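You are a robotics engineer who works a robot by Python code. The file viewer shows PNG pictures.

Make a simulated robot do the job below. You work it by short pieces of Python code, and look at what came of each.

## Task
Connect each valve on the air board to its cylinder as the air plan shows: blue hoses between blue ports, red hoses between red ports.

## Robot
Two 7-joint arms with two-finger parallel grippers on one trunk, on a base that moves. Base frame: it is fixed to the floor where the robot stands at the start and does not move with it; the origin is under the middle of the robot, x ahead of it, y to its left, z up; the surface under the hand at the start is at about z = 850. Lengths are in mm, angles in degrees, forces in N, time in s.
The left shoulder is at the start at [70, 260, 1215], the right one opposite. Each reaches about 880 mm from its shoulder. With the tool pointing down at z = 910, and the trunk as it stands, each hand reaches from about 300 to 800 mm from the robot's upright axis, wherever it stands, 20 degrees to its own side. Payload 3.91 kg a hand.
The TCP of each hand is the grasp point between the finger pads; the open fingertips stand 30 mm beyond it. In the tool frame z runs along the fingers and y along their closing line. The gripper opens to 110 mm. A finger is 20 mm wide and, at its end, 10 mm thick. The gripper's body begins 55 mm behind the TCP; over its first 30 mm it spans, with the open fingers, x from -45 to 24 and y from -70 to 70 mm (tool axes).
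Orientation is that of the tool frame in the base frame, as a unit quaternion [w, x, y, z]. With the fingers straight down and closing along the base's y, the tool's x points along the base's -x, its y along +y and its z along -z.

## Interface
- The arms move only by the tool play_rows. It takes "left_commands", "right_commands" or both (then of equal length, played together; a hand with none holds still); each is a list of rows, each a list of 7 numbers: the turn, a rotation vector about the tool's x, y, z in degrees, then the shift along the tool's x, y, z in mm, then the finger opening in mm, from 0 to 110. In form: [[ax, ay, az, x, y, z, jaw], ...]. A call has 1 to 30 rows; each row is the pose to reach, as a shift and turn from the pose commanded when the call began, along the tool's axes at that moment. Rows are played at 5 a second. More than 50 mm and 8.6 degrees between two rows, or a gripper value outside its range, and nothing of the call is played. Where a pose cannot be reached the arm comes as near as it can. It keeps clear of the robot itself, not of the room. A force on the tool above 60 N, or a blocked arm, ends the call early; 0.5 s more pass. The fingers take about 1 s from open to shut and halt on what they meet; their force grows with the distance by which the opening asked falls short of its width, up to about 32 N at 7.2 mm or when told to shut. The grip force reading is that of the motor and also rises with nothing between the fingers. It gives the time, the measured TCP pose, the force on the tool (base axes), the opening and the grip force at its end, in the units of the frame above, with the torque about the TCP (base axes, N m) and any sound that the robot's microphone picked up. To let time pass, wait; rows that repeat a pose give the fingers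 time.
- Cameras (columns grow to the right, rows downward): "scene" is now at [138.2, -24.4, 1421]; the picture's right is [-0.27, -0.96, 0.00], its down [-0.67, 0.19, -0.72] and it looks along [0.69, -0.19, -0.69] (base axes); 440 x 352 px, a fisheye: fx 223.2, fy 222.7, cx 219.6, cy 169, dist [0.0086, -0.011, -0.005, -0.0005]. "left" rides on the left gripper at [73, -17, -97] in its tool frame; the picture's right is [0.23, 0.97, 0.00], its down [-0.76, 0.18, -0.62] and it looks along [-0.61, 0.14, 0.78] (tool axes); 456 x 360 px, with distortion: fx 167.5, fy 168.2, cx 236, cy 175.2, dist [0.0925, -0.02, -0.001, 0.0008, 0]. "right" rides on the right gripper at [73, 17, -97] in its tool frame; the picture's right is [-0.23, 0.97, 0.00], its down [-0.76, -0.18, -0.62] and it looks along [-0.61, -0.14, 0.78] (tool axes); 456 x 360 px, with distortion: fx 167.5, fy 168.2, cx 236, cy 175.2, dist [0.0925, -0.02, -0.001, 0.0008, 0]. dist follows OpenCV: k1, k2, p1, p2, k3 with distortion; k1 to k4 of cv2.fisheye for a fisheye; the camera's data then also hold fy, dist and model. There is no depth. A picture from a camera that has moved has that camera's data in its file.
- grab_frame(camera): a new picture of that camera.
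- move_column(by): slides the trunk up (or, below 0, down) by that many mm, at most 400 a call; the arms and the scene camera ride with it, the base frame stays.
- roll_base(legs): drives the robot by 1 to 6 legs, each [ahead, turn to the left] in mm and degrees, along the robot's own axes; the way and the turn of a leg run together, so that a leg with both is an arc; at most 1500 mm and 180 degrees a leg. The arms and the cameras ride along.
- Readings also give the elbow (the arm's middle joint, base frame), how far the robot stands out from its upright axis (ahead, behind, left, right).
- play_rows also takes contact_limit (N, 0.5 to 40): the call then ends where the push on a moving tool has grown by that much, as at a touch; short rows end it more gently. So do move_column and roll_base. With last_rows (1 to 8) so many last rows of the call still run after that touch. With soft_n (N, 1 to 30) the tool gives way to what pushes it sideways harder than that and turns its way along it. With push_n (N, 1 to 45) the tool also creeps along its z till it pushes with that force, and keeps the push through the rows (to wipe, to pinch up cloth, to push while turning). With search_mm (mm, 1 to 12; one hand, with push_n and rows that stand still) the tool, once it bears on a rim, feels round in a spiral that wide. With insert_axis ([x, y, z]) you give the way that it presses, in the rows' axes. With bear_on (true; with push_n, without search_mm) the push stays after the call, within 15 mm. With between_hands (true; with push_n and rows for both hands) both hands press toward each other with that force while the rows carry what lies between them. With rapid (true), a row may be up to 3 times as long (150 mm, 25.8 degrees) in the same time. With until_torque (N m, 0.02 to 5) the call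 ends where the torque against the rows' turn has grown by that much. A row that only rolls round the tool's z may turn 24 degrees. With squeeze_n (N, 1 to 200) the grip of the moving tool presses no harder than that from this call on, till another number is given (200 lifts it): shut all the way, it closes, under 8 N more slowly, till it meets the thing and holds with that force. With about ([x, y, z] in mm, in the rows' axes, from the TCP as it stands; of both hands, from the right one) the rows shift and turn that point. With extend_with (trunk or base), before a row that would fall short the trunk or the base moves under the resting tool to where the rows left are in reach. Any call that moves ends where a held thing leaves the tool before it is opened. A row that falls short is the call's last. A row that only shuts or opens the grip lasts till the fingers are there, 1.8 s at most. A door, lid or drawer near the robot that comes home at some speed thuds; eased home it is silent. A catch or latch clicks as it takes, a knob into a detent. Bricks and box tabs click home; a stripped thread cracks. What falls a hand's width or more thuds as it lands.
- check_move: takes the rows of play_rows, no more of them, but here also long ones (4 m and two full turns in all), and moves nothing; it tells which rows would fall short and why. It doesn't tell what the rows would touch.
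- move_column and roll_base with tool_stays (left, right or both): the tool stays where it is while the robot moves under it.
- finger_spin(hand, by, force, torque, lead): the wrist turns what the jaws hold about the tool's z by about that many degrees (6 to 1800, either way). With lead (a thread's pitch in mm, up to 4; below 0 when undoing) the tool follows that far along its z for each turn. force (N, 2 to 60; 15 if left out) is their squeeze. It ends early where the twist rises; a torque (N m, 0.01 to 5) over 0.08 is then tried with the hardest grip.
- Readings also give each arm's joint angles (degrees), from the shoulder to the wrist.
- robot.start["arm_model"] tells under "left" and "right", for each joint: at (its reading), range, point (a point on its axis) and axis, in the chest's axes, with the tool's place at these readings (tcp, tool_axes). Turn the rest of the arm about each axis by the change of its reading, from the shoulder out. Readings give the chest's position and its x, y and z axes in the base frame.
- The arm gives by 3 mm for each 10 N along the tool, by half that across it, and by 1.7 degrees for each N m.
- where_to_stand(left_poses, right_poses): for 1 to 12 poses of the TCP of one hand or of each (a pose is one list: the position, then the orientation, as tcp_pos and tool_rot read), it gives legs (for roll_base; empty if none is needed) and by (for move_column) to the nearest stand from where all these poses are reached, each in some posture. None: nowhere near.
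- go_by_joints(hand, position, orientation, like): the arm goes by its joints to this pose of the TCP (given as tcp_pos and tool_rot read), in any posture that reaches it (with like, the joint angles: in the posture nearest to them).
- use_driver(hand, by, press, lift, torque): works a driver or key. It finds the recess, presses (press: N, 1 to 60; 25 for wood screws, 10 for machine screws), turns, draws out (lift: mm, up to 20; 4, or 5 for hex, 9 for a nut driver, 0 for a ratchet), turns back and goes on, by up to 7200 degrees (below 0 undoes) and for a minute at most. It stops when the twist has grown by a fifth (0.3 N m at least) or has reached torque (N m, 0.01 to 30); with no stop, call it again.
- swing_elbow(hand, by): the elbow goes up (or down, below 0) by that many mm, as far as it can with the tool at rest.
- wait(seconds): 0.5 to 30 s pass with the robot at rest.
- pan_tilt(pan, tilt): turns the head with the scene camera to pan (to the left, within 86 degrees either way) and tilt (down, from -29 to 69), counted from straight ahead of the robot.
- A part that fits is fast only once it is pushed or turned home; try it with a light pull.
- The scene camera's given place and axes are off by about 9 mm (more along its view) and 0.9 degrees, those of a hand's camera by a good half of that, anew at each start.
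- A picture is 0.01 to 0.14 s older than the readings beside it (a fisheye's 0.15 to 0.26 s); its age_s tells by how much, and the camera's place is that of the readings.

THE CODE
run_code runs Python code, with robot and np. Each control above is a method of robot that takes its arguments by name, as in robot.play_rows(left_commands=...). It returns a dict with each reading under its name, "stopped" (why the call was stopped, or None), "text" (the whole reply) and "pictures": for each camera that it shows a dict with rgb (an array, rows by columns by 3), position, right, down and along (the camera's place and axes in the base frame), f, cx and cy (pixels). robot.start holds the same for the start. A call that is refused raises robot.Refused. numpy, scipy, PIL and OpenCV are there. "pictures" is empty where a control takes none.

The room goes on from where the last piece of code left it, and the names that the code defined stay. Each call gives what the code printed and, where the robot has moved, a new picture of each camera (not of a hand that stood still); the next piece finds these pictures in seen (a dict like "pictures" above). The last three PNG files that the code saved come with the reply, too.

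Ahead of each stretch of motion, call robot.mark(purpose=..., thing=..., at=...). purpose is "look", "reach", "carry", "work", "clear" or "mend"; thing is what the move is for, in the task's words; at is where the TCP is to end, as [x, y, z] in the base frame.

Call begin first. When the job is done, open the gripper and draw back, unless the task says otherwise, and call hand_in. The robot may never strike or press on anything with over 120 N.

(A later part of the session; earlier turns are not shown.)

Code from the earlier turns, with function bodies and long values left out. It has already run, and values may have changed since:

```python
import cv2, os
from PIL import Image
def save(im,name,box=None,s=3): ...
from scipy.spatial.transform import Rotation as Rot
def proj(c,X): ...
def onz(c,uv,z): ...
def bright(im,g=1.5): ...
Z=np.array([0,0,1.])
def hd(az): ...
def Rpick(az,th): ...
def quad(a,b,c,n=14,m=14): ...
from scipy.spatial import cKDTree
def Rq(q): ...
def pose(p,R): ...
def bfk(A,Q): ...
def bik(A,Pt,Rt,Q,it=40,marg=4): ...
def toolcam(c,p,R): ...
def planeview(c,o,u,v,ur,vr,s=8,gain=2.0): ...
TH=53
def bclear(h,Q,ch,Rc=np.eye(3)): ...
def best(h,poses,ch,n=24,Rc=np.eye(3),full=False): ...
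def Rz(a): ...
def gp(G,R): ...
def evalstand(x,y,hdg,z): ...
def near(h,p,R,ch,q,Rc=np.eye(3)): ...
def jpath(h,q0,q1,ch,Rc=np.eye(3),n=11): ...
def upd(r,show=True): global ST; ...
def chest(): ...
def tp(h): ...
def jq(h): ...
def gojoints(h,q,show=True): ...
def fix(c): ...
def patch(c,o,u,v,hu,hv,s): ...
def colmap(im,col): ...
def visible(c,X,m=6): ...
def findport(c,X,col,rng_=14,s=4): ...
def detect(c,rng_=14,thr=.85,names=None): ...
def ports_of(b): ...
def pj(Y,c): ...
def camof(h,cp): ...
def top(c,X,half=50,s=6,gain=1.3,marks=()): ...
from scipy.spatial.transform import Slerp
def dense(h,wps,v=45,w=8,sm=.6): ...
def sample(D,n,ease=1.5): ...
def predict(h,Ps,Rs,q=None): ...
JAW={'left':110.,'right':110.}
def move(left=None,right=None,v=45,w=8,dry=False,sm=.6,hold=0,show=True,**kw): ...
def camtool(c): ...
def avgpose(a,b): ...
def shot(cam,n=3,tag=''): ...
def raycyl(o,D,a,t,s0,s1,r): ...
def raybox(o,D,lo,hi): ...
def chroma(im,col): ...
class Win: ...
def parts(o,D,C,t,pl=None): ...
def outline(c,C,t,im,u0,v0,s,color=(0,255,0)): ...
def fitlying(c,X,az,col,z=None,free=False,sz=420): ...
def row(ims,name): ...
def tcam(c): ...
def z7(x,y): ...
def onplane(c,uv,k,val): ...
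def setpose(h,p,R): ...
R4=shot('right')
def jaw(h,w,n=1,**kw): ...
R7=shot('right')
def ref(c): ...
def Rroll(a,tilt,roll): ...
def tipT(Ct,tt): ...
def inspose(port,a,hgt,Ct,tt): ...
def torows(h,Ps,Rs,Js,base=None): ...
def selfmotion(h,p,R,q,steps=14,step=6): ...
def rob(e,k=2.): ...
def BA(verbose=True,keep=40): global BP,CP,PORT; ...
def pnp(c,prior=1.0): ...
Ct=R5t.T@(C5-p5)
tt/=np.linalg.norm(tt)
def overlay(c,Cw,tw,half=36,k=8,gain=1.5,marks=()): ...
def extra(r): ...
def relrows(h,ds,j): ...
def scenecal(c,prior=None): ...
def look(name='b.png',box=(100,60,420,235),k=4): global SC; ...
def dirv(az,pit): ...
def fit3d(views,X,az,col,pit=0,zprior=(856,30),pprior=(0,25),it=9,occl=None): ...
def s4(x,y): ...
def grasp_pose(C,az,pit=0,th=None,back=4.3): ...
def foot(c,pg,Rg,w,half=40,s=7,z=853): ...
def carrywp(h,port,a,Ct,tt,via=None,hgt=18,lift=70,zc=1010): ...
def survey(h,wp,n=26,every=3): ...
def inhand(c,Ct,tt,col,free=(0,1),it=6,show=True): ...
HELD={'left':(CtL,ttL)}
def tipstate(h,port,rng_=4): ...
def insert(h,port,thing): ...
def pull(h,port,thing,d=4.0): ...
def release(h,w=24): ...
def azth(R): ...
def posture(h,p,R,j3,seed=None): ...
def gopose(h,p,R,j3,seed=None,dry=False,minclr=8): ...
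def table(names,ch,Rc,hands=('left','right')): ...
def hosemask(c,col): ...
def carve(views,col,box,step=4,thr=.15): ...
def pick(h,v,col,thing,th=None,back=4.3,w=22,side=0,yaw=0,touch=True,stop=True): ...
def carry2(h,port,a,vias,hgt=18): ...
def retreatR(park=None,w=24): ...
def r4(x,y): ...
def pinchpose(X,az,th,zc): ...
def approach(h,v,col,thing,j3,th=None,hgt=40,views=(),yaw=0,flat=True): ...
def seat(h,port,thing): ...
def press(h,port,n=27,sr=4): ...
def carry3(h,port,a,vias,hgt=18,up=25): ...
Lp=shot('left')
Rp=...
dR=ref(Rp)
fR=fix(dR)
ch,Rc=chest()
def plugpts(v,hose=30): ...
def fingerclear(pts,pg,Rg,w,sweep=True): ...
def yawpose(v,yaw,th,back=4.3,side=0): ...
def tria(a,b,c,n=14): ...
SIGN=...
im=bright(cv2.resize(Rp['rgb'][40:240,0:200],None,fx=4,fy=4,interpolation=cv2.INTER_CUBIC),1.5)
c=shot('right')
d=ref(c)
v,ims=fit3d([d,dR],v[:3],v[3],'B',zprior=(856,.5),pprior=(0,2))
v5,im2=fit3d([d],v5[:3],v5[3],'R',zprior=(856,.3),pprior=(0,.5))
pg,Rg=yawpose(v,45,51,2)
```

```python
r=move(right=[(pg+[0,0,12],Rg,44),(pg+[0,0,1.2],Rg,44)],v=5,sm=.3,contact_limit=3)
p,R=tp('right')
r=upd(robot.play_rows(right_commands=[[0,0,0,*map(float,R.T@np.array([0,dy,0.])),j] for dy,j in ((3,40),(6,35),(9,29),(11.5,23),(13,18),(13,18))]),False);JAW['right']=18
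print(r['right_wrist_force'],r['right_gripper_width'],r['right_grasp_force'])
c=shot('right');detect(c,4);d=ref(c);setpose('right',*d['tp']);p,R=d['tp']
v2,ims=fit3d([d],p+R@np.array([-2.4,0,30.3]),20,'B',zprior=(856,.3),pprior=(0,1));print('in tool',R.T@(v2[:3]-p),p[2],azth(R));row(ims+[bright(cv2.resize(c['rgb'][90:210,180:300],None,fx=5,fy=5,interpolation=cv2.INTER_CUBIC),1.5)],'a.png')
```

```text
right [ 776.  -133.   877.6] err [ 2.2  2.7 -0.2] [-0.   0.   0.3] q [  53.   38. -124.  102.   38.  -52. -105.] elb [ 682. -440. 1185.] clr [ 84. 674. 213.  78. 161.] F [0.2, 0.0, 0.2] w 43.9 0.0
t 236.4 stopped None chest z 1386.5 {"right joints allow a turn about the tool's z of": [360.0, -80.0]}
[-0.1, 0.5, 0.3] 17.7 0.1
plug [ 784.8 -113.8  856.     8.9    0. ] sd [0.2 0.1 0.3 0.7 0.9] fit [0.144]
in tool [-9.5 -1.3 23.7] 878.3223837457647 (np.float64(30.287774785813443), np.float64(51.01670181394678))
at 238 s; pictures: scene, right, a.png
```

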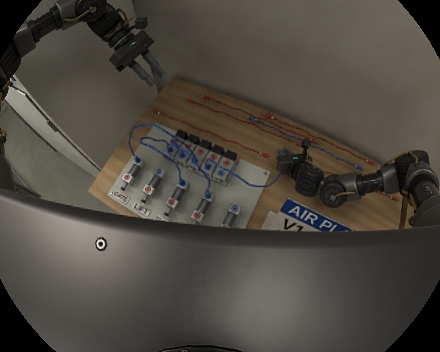

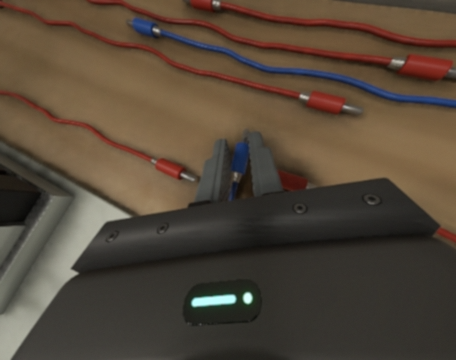

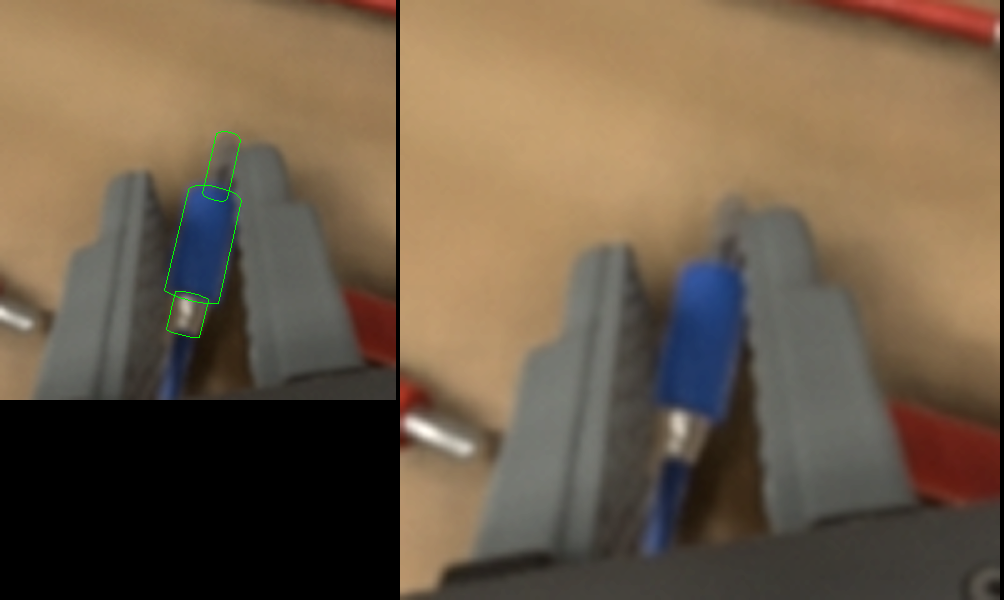

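```python
v5=np.array([779.9,-158.3,856,92,0]);v=v2.copy();v[4]=0
pg,Rg=yawpose(v,14,51,3.6,3.5);print(fingerclear(plugpts(v5),pg,Rg,20),pg-p)
r=move(right=[((p+pg)/2+[0,0,.6],Rot.from_matrix([R,Rg]).mean().as_matrix(),23),(pg+[0,0,.8],Rg,20)],v=4,w=3,sm=.2)
c=shot('right');detect(c,4);d=ref(c);setpose('right',*d['tp']);p,R=d['tp']
v2,ims=fit3d([d],v[:3],v[3],'B',zprior=(856,.3),pprior=(0,1));print('in tool',R.T@(v2[:3]-p),p[2],azth(R));row(ims,'a.png')
```

```text
[ 0.  27.8] [-10.9   3.3  -1.8]
right [ 762.1 -117.7  877.8] err [-1.7  0.2  0.5] [0.1 0.1 0.3] q [  50.   34. -123.  102.   46.  -62. -108.] elb [ 679. -414. 1163.] clr [ 58. 648. 190.  77. 169.] F [-0.1, -0.2, 0.1] w 19.9 0.4
t 239.5 stopped None chest z 1386.5 {"right joints allow a turn about the tool's z of": [360.0, -90.0]}
plug [ 780.2 -112.3  856.    -0.8    0.2] sd [0.2 0.1 0.3 0.6 0.9] fit [0.141]
in tool [-4.8  0.9 28.1] 877.4743719447617 (np.float64(23.053389039647847), np.float64(50.917504040665975))
at 240 s; pictures: scene, right, a.png
```

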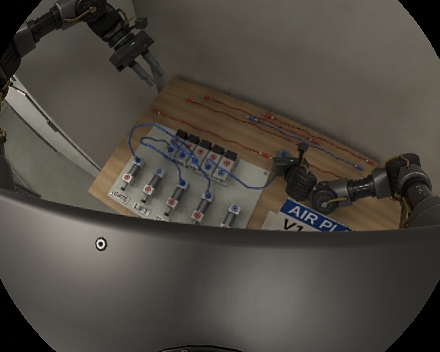

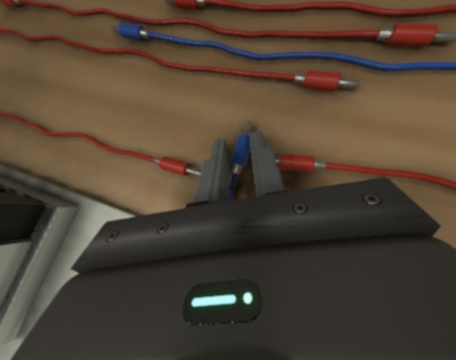

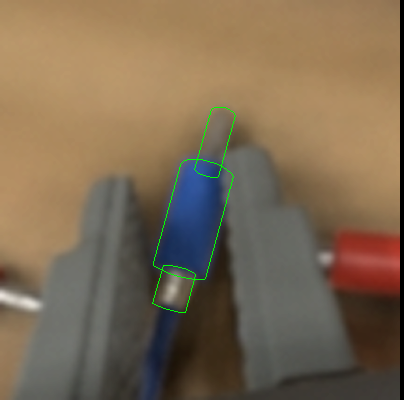

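```python
r=upd(robot.play_rows(right_commands=relrows('right',[-1.5*hd(23)-[0,0,.5]],20)),False)
jaw('right',0)
c2=shot('right');detect(c2,3);p,R=ref(c2)['tp'];a_,th=azth(R);print(p,th)
tt_=np.array([np.cos(np.radians(th)),0,np.sin(np.radians(th))]);G=np.array([-10+6.2*np.sin(np.radians(th)),0,30.5-6.2*np.cos(np.radians(th))])
Ct_=inhand(c2,G+3*tt_,tt_,'B');HELD['right']=(Ct_,tt_);setpose('right',p,R)
print('finger corner to sleeve end %.1f'%((Ct_+tt_*12.5-np.array([10,0,30.5]))@tt_))
p,R=c2['tp'];row([overlay(c2,p+R@Ct_,R@tt_,k=6)],'a.png')
p,R=tp('right');p1,R1=inspose('JETB',170,18,Ct_,tt_)
sl=Slerp([0,1],Rot.from_matrix([R,R1]))
wp=[(p+[0,0,35],R,0),((700,-100,990),sl(.4).as_matrix(),0),((600,-50,1020),sl(.85).as_matrix(),0),(p1+[0,0,25],R1,0),(p1,R1,0)]
move(right=wp,dry=True)
```

```text
right jaw 10.9 31.8 F [-0.1, 0.0, 1.3] None
[ 762.2 -118.7  876.9] 51.032591667712204
in hand: along 3.6 side -0.4 fit 0.06
finger corner to sleeve end 6.5
pred right 15 rows ok True minclr [ 52. 543. 170.  96. 100.] q [ 60.  18. -88. 101. -75.   7.  18.] elb [ 718. -292. 1200.] jmarg [98. 41. 24. 23.  1. 42. 63.]
right hand would fall short: row 8, 9, 10, 11, 12, 13, 14, 15 (row 8: joint 6 at its end (1 is at the shoulder); short by 19.0 mm and 8.0 degrees; another posture of the arm reaches the last pose; with extend_with the robot looks for a place from which the rows are in reach)
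at 241 s; pictures: scene, right, a.png
```

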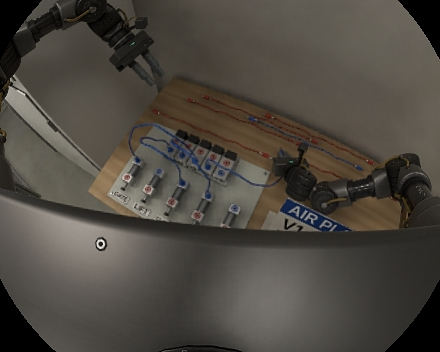

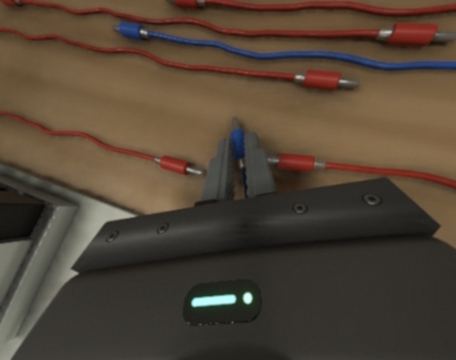

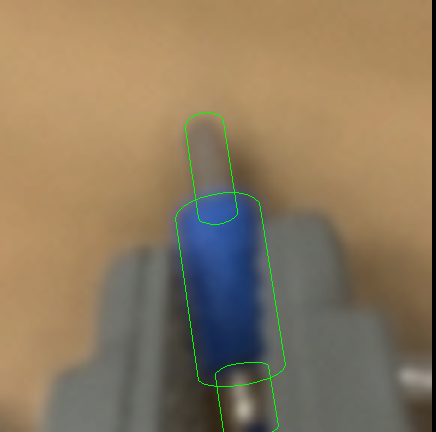

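```python
wp=carry3('right','JETB',165,[(740,-105,960,55,50,35),(670,-75,1010,105,45,100),(590,-45,1015,150,0,160)])
move(right=wp,dry=True)
```

```text
pred right 19 rows ok True minclr [ 64. 549. 165.  94.  89.] q [  76.   17. -115.  106.  -46.   13.   29.] elb [ 752. -280. 1283.] jmarg [89. 40. 24. 24. 38. 53. 64.]
every row is in reach
at 241 s; pictures: scene
```

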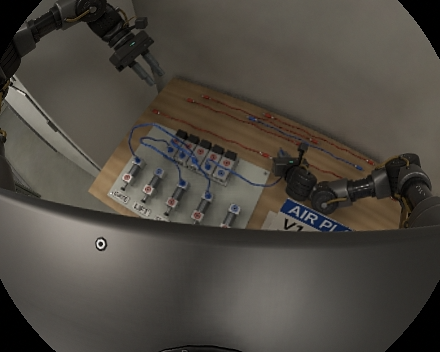

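```python
robot.mark(purpose='carry',thing='fourth blue hose to JET',at=list(wp[-1][0]))
r=move(right=wp,v=38)
look('b.png',(110,80,330,235),6);e,im,c=tipstate('right','JETB',7);row([im],'a.png')
```

```text
right [543.7 -31.1 962.9] err [ 2.9 -0.2 -0.6] [-0.1  0.1 -0.4] q [  76.   17. -116.  106.  -45.   13.   29.] elb [ 752. -277. 1286.] clr [ 69. 548. 171. 100. 102.] F [-1.1, 0.2, -1.1] w 10.8 32.2
t 245.0 stopped None chest z 1388.7 {"right joints allow a turn about the tool's z of": [150.0, -210.0]}
tip-port [ 2.1 -0.4 17.6] tilt [-0.0, -0.0] marks ['V5B', 'JETB']
at 245 s; pictures: scene, right, b.png, a.png
```

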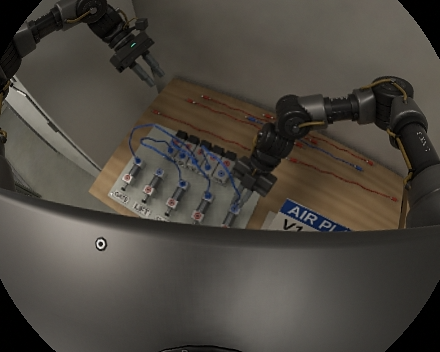

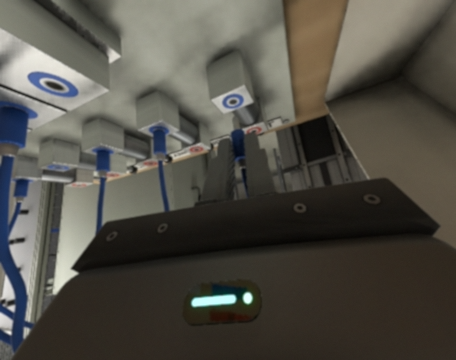

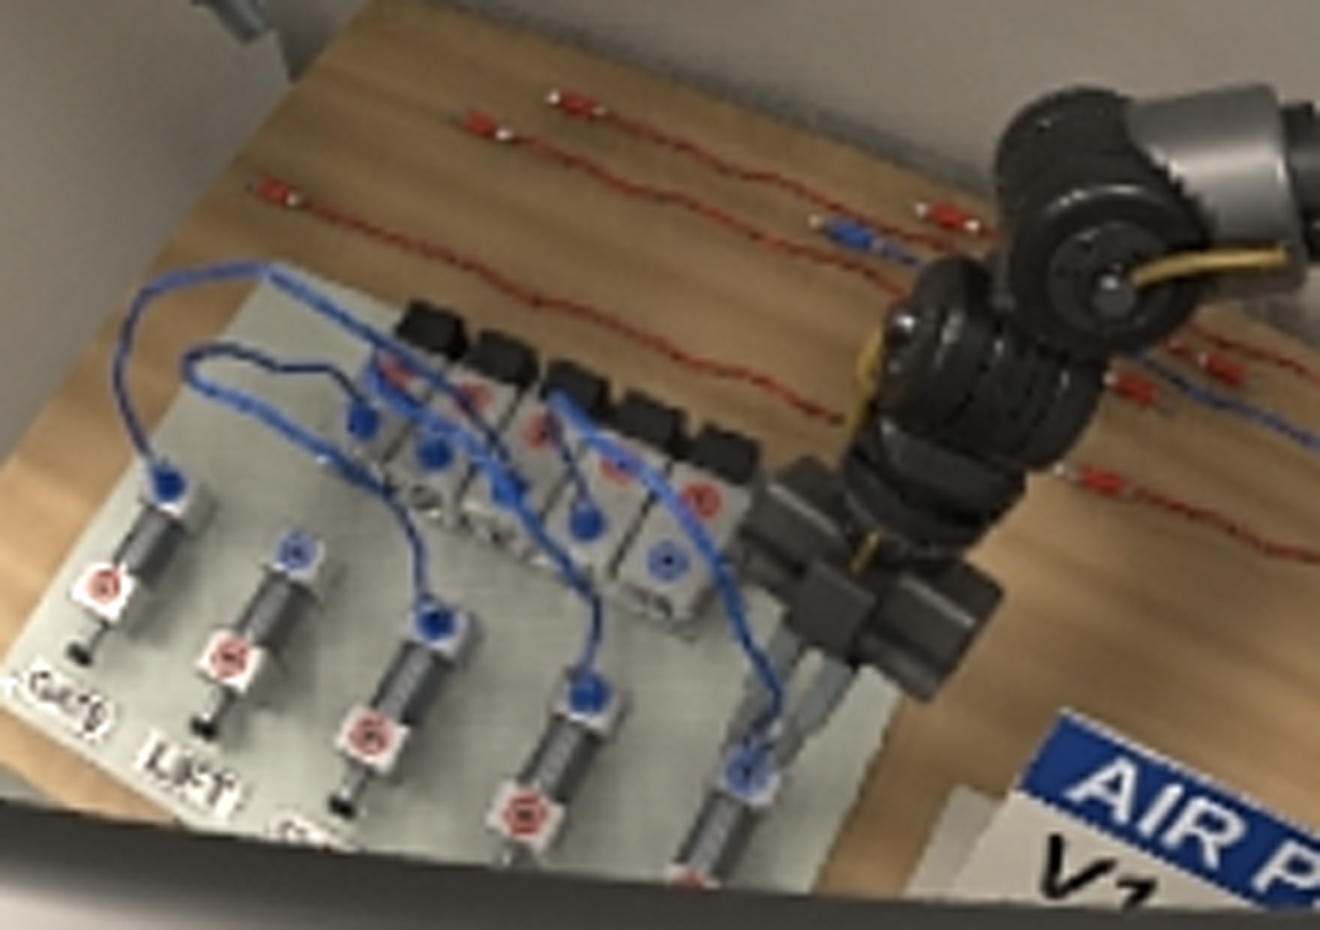

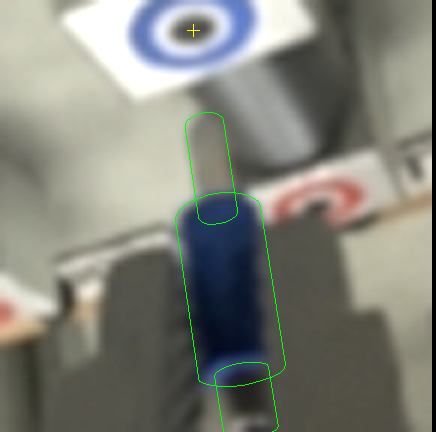

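```python
ok=seat('right','JETB','fourth blue hose')
v,ims=fit3d([SC,ref(Lp)],np.array([888,42,856.]),87,'B',zprior=(856,.5),pprior=(0,1))
row([top(ref(R4),(890,30,853),70,5),top(ref(R7),(890,30,853),70,5)],'c.png')
```

```text
tip-port [ 2.1 -0.4 17.6] tilt [-0.0, -0.0] marks ['V5B', 'JETB']
tip-port [-0.3  2.2  4. ] tilt [-0.0, -0.0] marks ['V5B', 'JETB']
{'left_mean force': [0.07, 0.08, 0.08], 'right_mean force': [1.5, -0.77, 7.96], 'the right tool went since the first touch': [1.5, 0.4, -11.1], 'heard': 'snap'} | stopped in row 3 (right hand): it sank and bears again, or is held from two sides; the commanded pose is now the measured one 251.1 [-0.5, -0.1, 0.2] 10.8
tip-port [ -1.2   0.8 -14.9] tilt [-0.05, 0.01] marks ['V5B']
pull [-1.33, 2.72, -9.33] [-2.1, 2.1, -8.2] None None
tip-port [ -1.3   0.8 -13. ] tilt [-0.05, 0.01] marks ['V5B']
holds
plug [888.7  42.4 856.   85.9   0.1] sd [0.3 0.4 0.5 0.8 0.9] fit [0.148, 0.07]
at 252 s; pictures: scene, right, a.png, c.png
```

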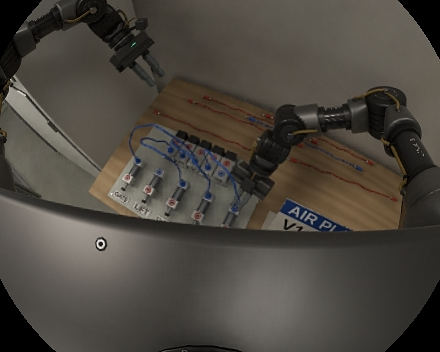

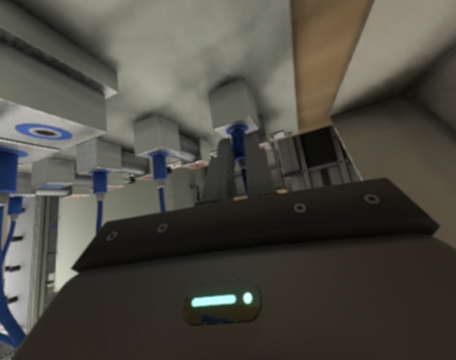

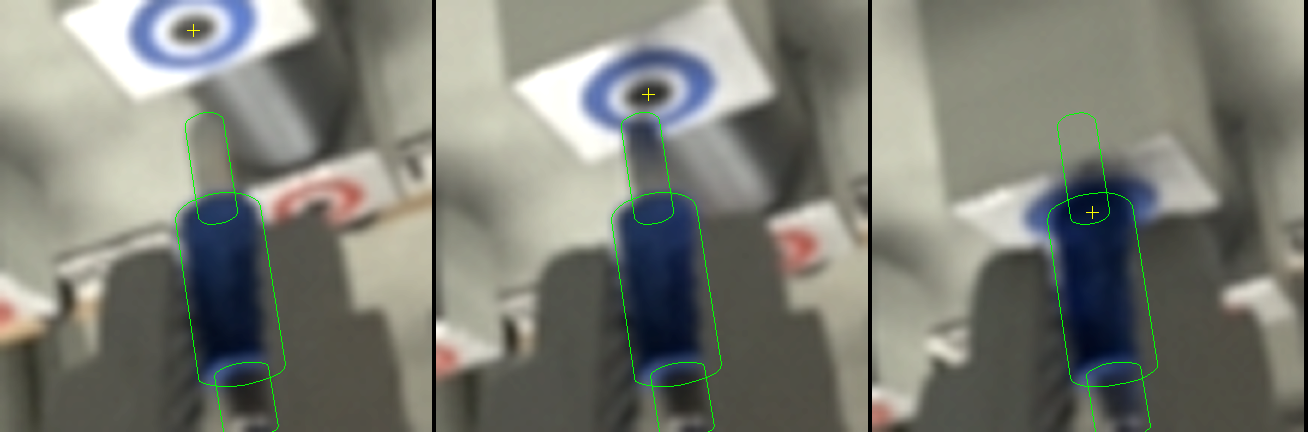

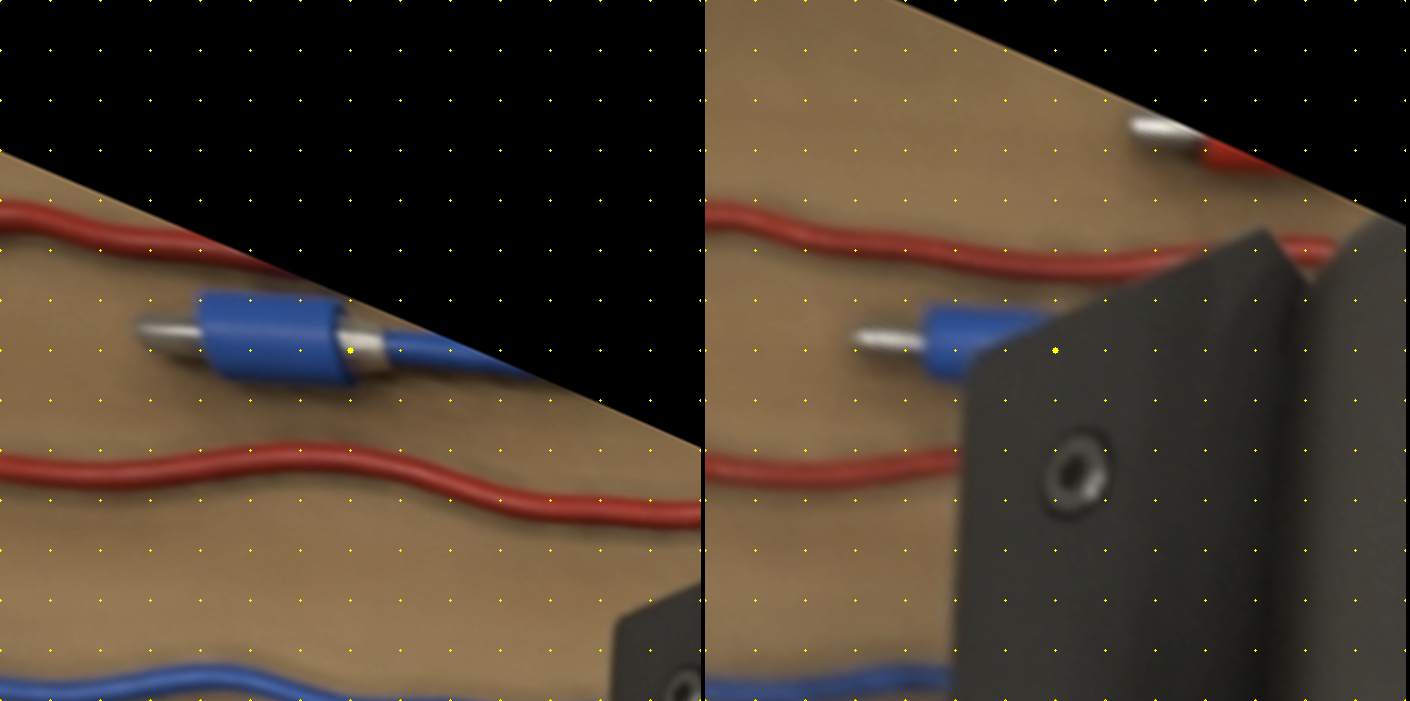

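```python
p,R=tp('right');a,al=azth(R)
wp=[(p-R[:,2]*40,R,24),(p-R[:,2]*75+[25,-12,5],Rroll(a-8,al,168),24),((700,-130,1050),Rroll(120,45,85),26),((770,-190,1010),Rpick(92,TH),26)]
move(right=wp,dry=True)
robot.mark(purpose='clear',thing='fourth blue hose in JET',at=[770,-190,1010])
release('right');r=move(right=wp);look()
Rp=shot('right');print(len(detect(Rp,5)))
azs=[-100,-80,-65,-50,-35,-20]
for s in ((241,-84,18,1387),(241,-84,18,1428),(241,-84,8,1387),(241,-84,8,1428),(170,-100,12,1387),(170,-100,12,1330),(120,-110,12,1330),(120,-110,12,1387)):
    line=str(s)
    for nm in ('JETR','SLIDER','CLAMPR','LIFTB','LIFTR','GATER'):
        sc=best('left',[inspose(nm,a,-5,Ct,tt) for a in azs],[s[0],s[1],s[3]],n=14,Rc=Rz(s[2]))[0]
        line+=f' |{nm} '+' '.join('  .' if x==-99 else f'{x:3.0f}' for x in sc)
    print(line)
```

```text
pred right 20 rows ok True minclr [ 91. 553. 193.  79.  84.] q [  80.   60. -125.  105.   -5.   16. -123.] elb [ 678. -548. 1336.] jmarg [83. 41. 22. 31. 39. 94. 49.]
every row is in reach
open 23.9 [0.6, -0.3, 0.0]
right [ 772.5 -188.3 1010.2] err [2.5 1.7 0.2] [0.1 0.3 0.4] q [  78.   61. -122.  104.   -6.   16. -124.] elb [ 678. -548. 1332.] clr [174. 774. 300. 204.  81.] F [0.3, -0.9, 0.0] w 24.9 0.0
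t 257.3 stopped None chest z 1389.4 {"right joints allow a turn about the tool's z of": [300.0, -50.0]}
7
(241, -84, 18, 1387) |JETR  24  17  14   0  -7 -10 |SLIDER  23  16  12  10   7  -5 |CLAMPR  27  21  16  12   9   7 |LIFTB  26  31  31  27  22  17 |LIFTR  25  30  25  19  15  11 |GATER  16  23  31  31  26  20
(241, -84, 18, 1428) |JETR  31  25  22  17  14  10 |SLIDER  30  24  21  18  16  15 |CLAMPR  31  28  24  20  17  15 |LIFTB  29  31  31  31  29  25 |LIFTR  30  31  31  27  22  19 |GATER  17  23  31  31  31  28
(241, -84, 8, 1387) |JETR  17  12   4  -6  -9 -10 |SLIDER  17  11   8   6   5   1 |CLAMPR  21  15  12   9   6   5 |LIFTB  21  30  27  21  16  13 |LIFTR  30  24  21  16  12   9 |GATER  13  23  31  27  22  18
(241, -84, 8, 1428) |JETR  25  20  18  14  14   7 |SLIDER  24  19  16  14  13  14 |CLAMPR  28  23  20  17  14  13 |LIFTB  25  31  31  29  24  20 |LIFTR  31  31  28  23  20  17 |GATER  13  23  31  31  29  26
(170, -100, 12, 1387) |JETR  29  22  18  15  10   3 |SLIDER  29  23  18  14  11  10 |CLAMPR  31  27  22  18  14  11 |LIFTB  31  31  31  31  29  23 |LIFTR  31  31  31  25  21  16 |GATER  22  26  31  31  31  26
(170, -100, 12, 1330) |JETR  21  13   9   6   5  -4 |SLIDER  21  13   8   5   .   . |CLAMPR  26  19  13   8   4   . |LIFTB  31  31  31  26  20  15 |LIFTR  27  29  23  17  11   7 |GATER  21  27  31  29  24  17
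(120, -110, 12, 1330) |JETR  30  21  16  12  10  10 |SLIDER  31  22  16  11   8   6 |CLAMPR  31  28  22  15  10   7 |LIFTB  20  31  31  31  29  23 |LIFTR  30  31  31  25  19  13 |GATER  27  30  31  31  30  24
(120, -110, 12, 1387) |JETR  31  30  25  21  19  19 |SLIDER  31  31  25  21  17  15 |CLAMPR  23  31  30  25  20  17 |LIFTB  30  31  31  31  31  31 |LIFTR  27  31  31  31  27  22 |GATER  28  30  31  31  31  31
at 257 s; pictures: scene, right, b.png
```

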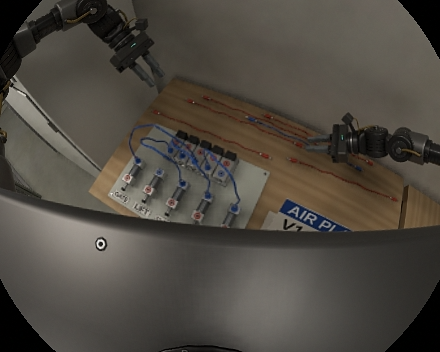

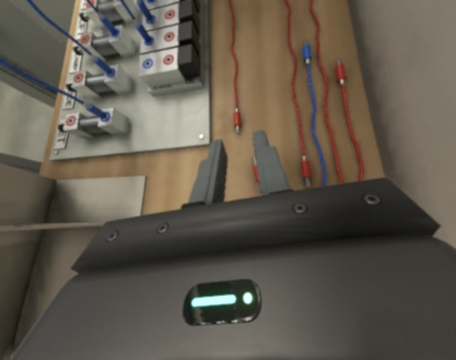

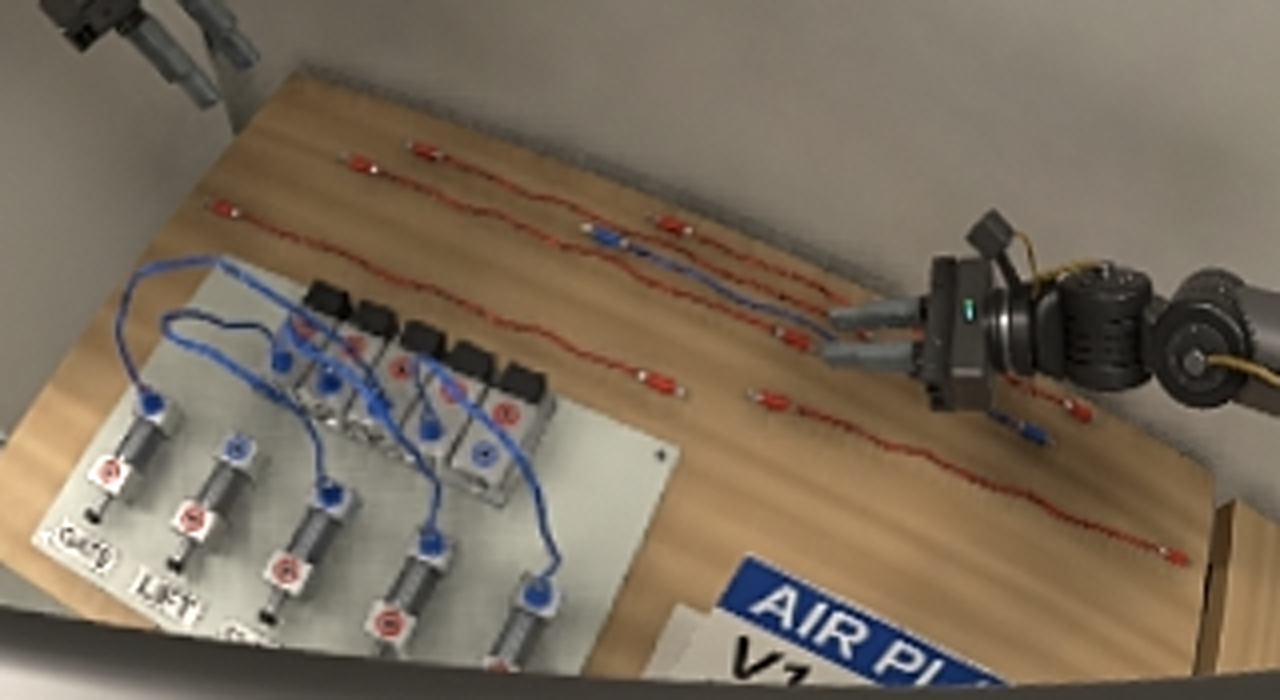

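```python
import inspect
look('b.png',(60,0,440,260),4)
Rp=shot('right');Lp=shot('left')
save(bright(Rp['rgb'],1.4),'a.png',None,3);save(bright(Lp['rgb'],1.4),'c.png',None,3)
print(tp('right'),tp('left'),jq('right'),jq('left'),chest())
import time
```

```text
(array([ 772.5, -188.3, 1010.2]), array([[-0. ,  1. , -0. ],
       [ 0.6,  0. ,  0.8],
       [ 0.8, -0. , -0.6]])) (array([ 691.4,  292. , 1183.1]), array([[-0.1, -1. , -0.1],
       [-0.8,  0.1, -0.6],
       [ 0.6,  0. , -0.8]])) [  78.5   60.6 -122.5  104.5   -6.2   16.1 -123.9] [ 100.5   38.8 -106.7   85.5  -61.5   42.9 -147.8] (array([ 241.7,  -83.5, 1389.4]), array([[ 1. , -0.3,  0. ],
       [ 0.3,  1. ,  0. ],
       [-0. , -0. ,  1. ]]))
at 257 s; pictures: b.png, a.png, c.png
```

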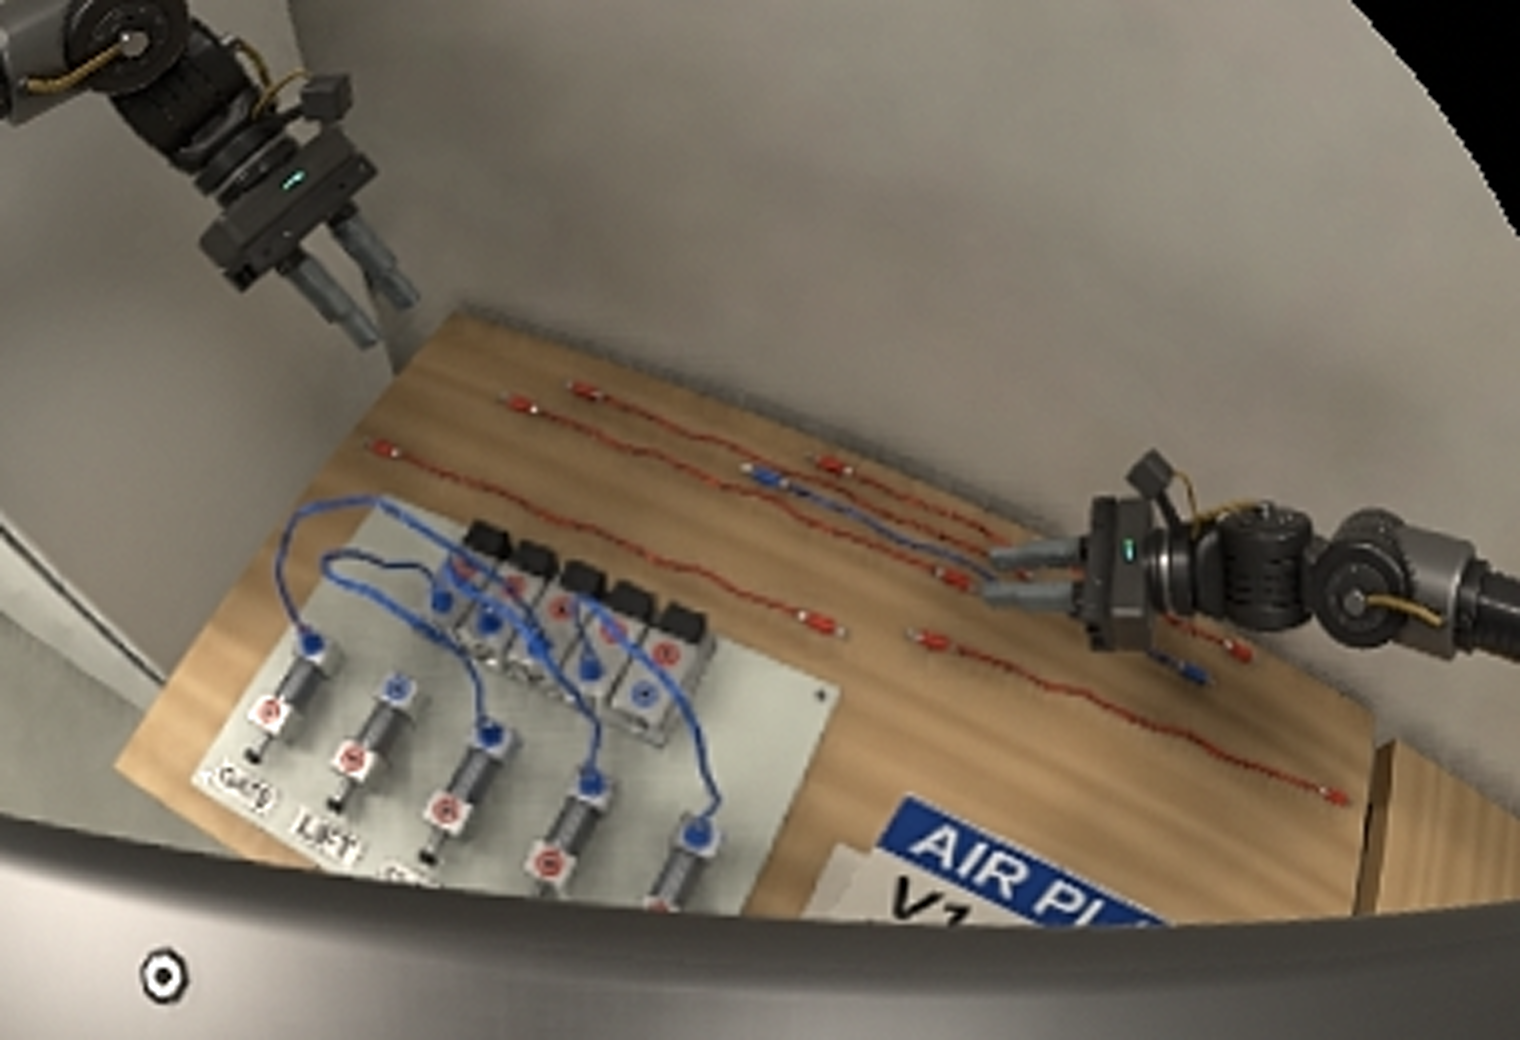

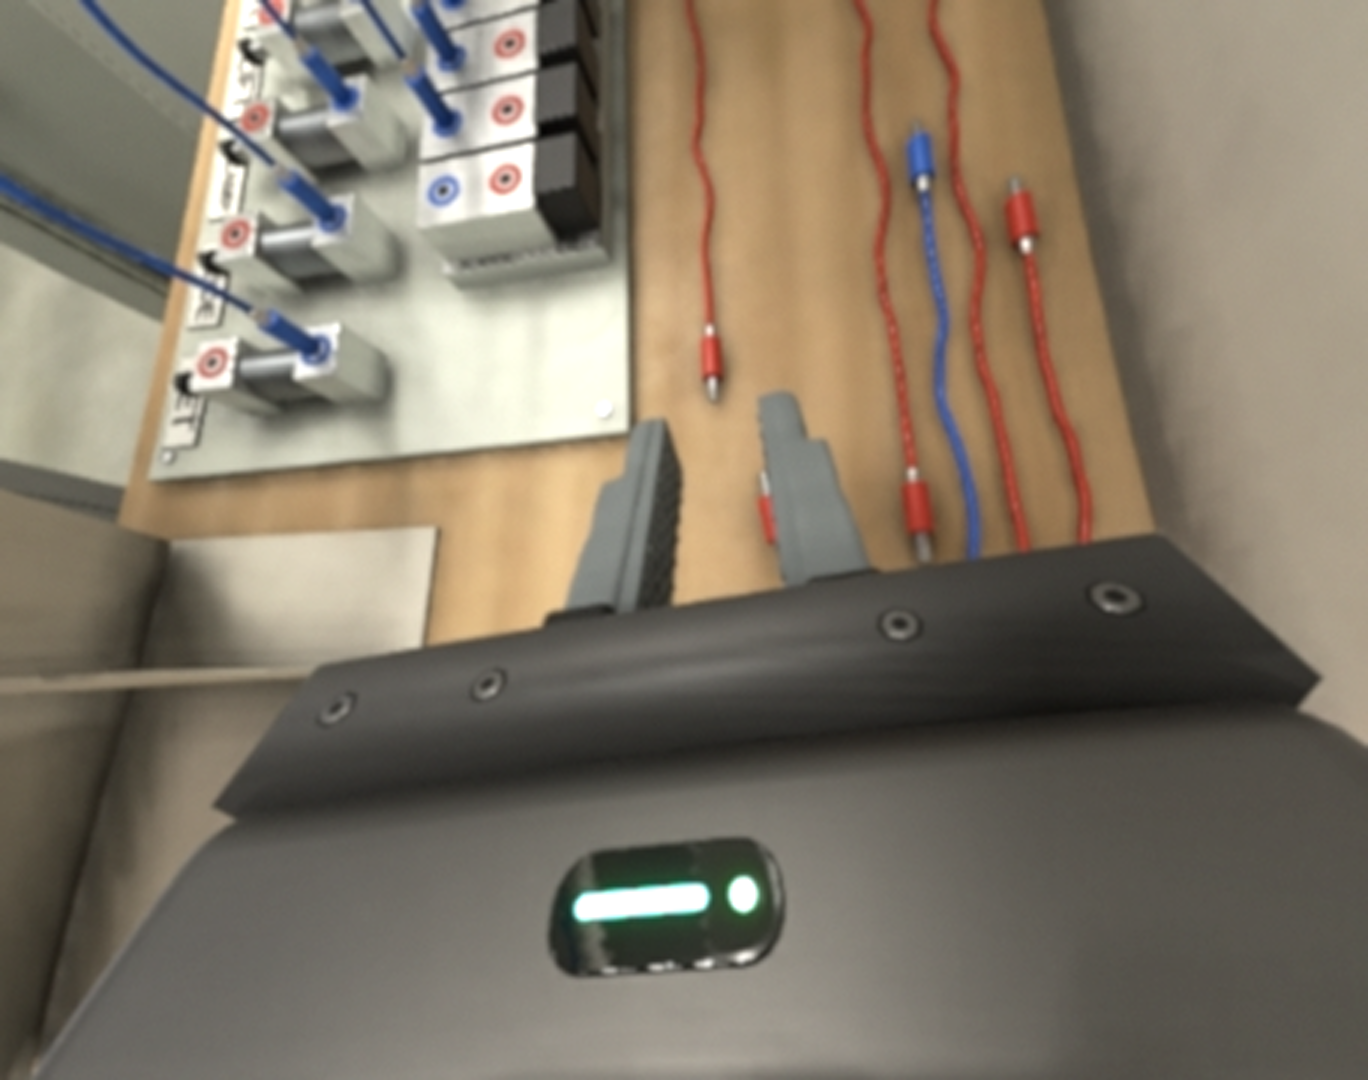

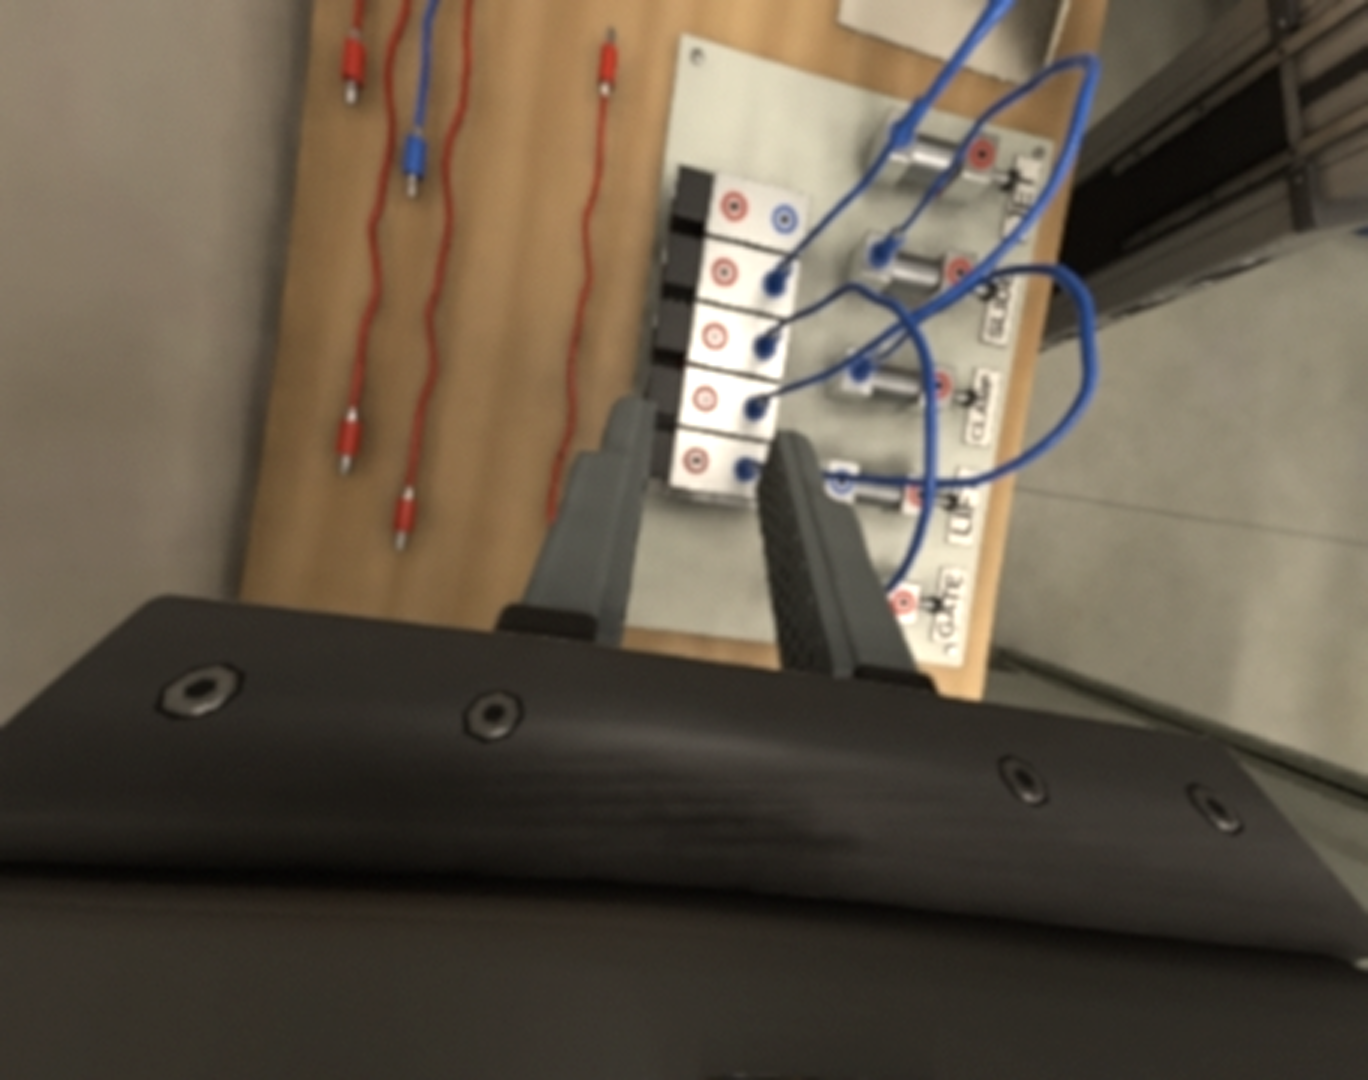

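```python
X=onz(SC,r4(932,641) if False else (60+932/4-.375,641/4-.375),856);print(X)
detect(Rp,6);d=ref(Rp);print(Rp['det'].keys(),d['tp'][0])
v,ims=fit3d([SC],X,92,'R',0,zprior=(856,.3),pprior=(0,.5));row(ims,'a.png')
pg,Rg=grasp_pose(v[:3],v[3],0);print(pg)
gopose('right',pg+[0,0,40],Rg,-125,dry=True)
survey('right',[(pg+[0,0,40],Rg,24)],n=8)
```

```text
[ 780.6 -158.8  856. ]
dict_keys(['V3R', 'CLAMPR', 'V4R', 'SLIDER', 'V5B', 'V5R', 'JETR']) [ 772.4 -190.  1009.8]
plug [ 781.3 -160.8  856.    95.2    0. ] sd [0.6 0.6 0.3 2.7 0.5] fit [0.062]
[ 783.4 -183.3  875.9]
goto right [  68.   50. -126.   87.    4.   24. -127.] elb [ 698. -497. 1276.] minclr [147. 766. 279. 110.  67.] path [[777.0, -188.0, 989.0], [781.0, -186.0, 962.0], [783.0, -185.0, 936.0]]
  elb z 1332.0 -> True [  67.   51. -123.   87.    2.   24. -128.] [ 695. -501. 1272.] [144. 766. 279. 110.  67.] [92. 74. 24. 41. 78. 91. 44.]
  elb z 1352.0 -> True [  72.   48. -134.   87.   11.   23. -123.] [ 708. -486. 1285.] [154. 766. 277. 110.  67.] [85. 71. 11. 41. 73. 92. 49.]
at 257 s; pictures: a.png
```

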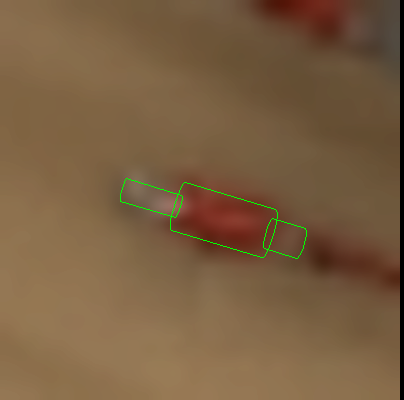

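```python
v[3]=93
pg,Rg=grasp_pose(v[:3],v[3],0)
robot.mark(purpose='reach',thing='red hose for V4, valve end',at=list(pg))
setpose('right',*d['tp'])
move(right=[(pg+[0,0,40],Rg,24)],v=30)
c=shot('right');detect(c,4);d=ref(c);setpose('right',*d['tp'])
v,ims=fit3d([d],v[:3],v[3],'R',0,zprior=(856,.3),pprior=(0,.5))
pg,Rg=grasp_pose(v[:3],v[3],0);row(ims+[foot(d,pg,Rg,21,33,6)],'c.png')
```

```text
right [ 781.8 -182.   914.1] err [-0.7  1.4 -1.8] [ 0.4 -0.2 -0.1] q [  65.   52. -121.   88.    2.   22. -127.] elb [ 691. -505. 1266.] clr [140. 767. 280. 108.  71.] F [0.2, 0.9, 0.3] w 24.9 0.2
t 258.8 stopped None chest z 1389.4 {"right joints allow a turn about the tool's z of": [330.0, -50.0]}
plug [ 779.9 -159.6  855.8   95.6   -0.1] sd [0.1 0.2 0.3 0.4 0.5] fit [0.088]
at 259 s; pictures: scene, right, c.png
```

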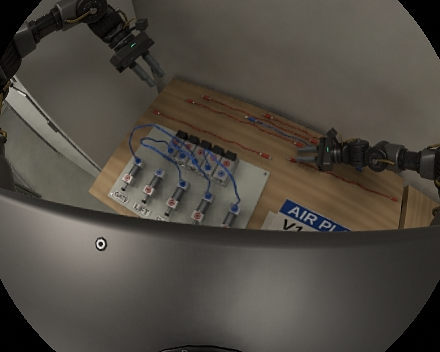

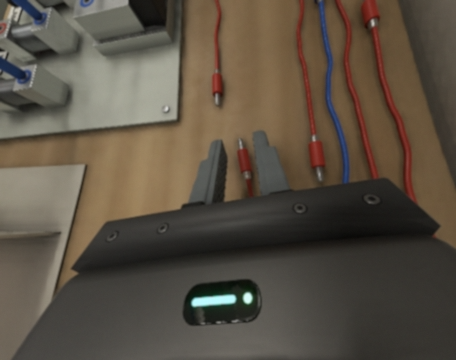

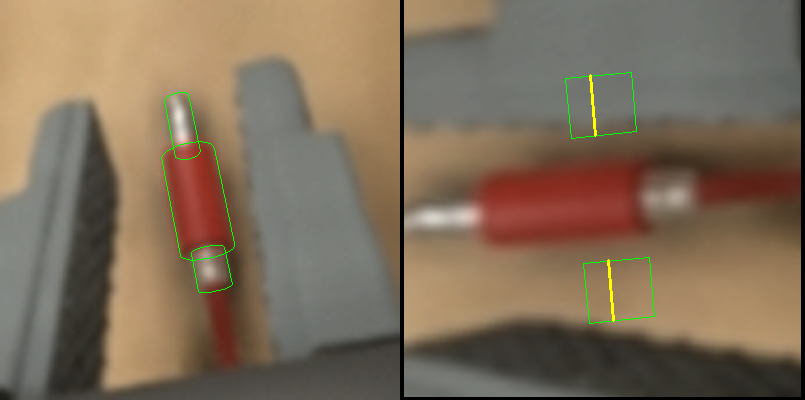

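```python
c2=pick('right',v,'R','red hose for V4, valve end')
ch,Rc=chest()
print(azs)
table(['V4R','V5R','V3R','V2R','V1R'],ch,Rc)
```

```text
before descent, off by [-1.9  1.3 -0.8]
down, off by [ 0.4 -1.8  0.2] touch
right jaw 11.0 32.2 F [0.5, -0.2, 0.7] None
depth off nominal -0.3
in hand: along 1.0 side 0.0 fit 0.15
held [-0.6  0.  32.4] alpha 36.9 finger corner to sleeve end 7.6
[-100, -80, -65, -50, -35, -20]
        -100  -80  -65  -50  -35  -20
V4R   l   31   31   31   31   31   29
V5R   l   31   31   31   31   31   30
V3R   l   31   31   31   31   31   29
V3R   r    .    .    .    .    .  -13
V2R   l   31   27   31   31   31   31
V1R   l   31   25   31   31   31   31
at 262 s; pictures: scene, right, a.png
```

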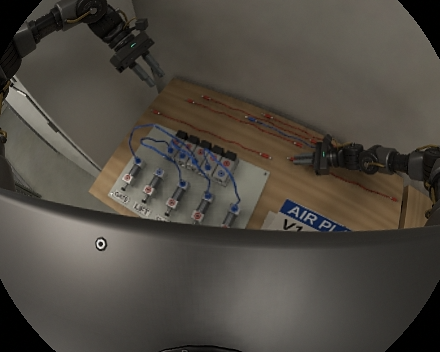

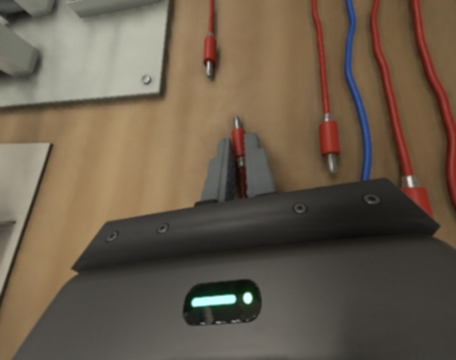

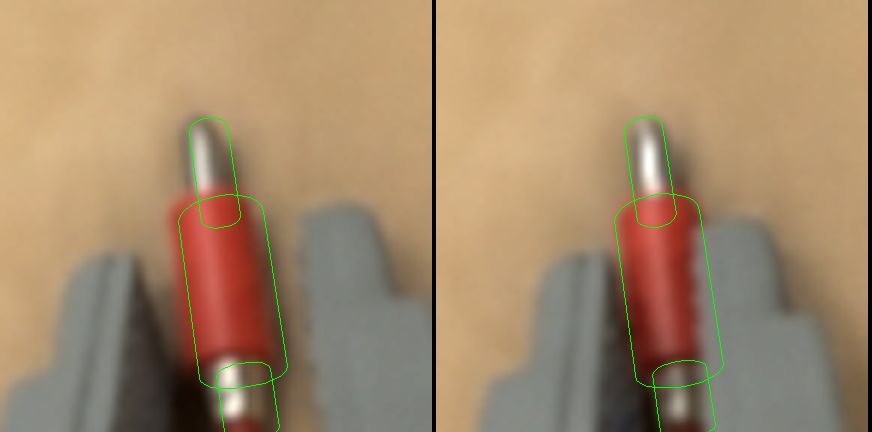

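```python
wp=carry3('right','V4R',135,[(772,-120,950,96,52,15),(745,20,975,98,48,70),(730,150,980,100,42,130),(725,235,975,105,0,170),(700,185,975,120,0,180)],hgt=18,up=22)
move(right=wp,dry=True)
survey('right',wp)
```

```text
pred right 27 rows ok True minclr [116. 337. 145.  89.  69.] q [ 64.  12. -84.  79. -63.   5.  33.] elb [ 725. -250. 1224.] jmarg [101.  19.  26.  47.  21.  90.  44.]
every row is in reach
  elb z 1241.0 -> True [ 64.  12. -84.  79. -63.   5.  33.] [ 725. -250. 1224.] [116. 338. 145.  90.  69.] [101.  20.  26.  47.  21.  90.  44.]
  elb z 1253.0 -> True [ 69.  12. -94.  81. -54.  10.  38.] [ 737. -249. 1250.] [128. 338. 151.  90.  69.] [95. 20. 14. 47. 29. 91. 51.]
  elb z 1262.0 -> True [  74.   12. -104.   82.  -45.   14.   43.] [ 745. -243. 1277.] [139. 338. 156.  90.  69.] [89. 20.  2. 47. 38. 92. 57.]
at 262 s; pictures: scene
```

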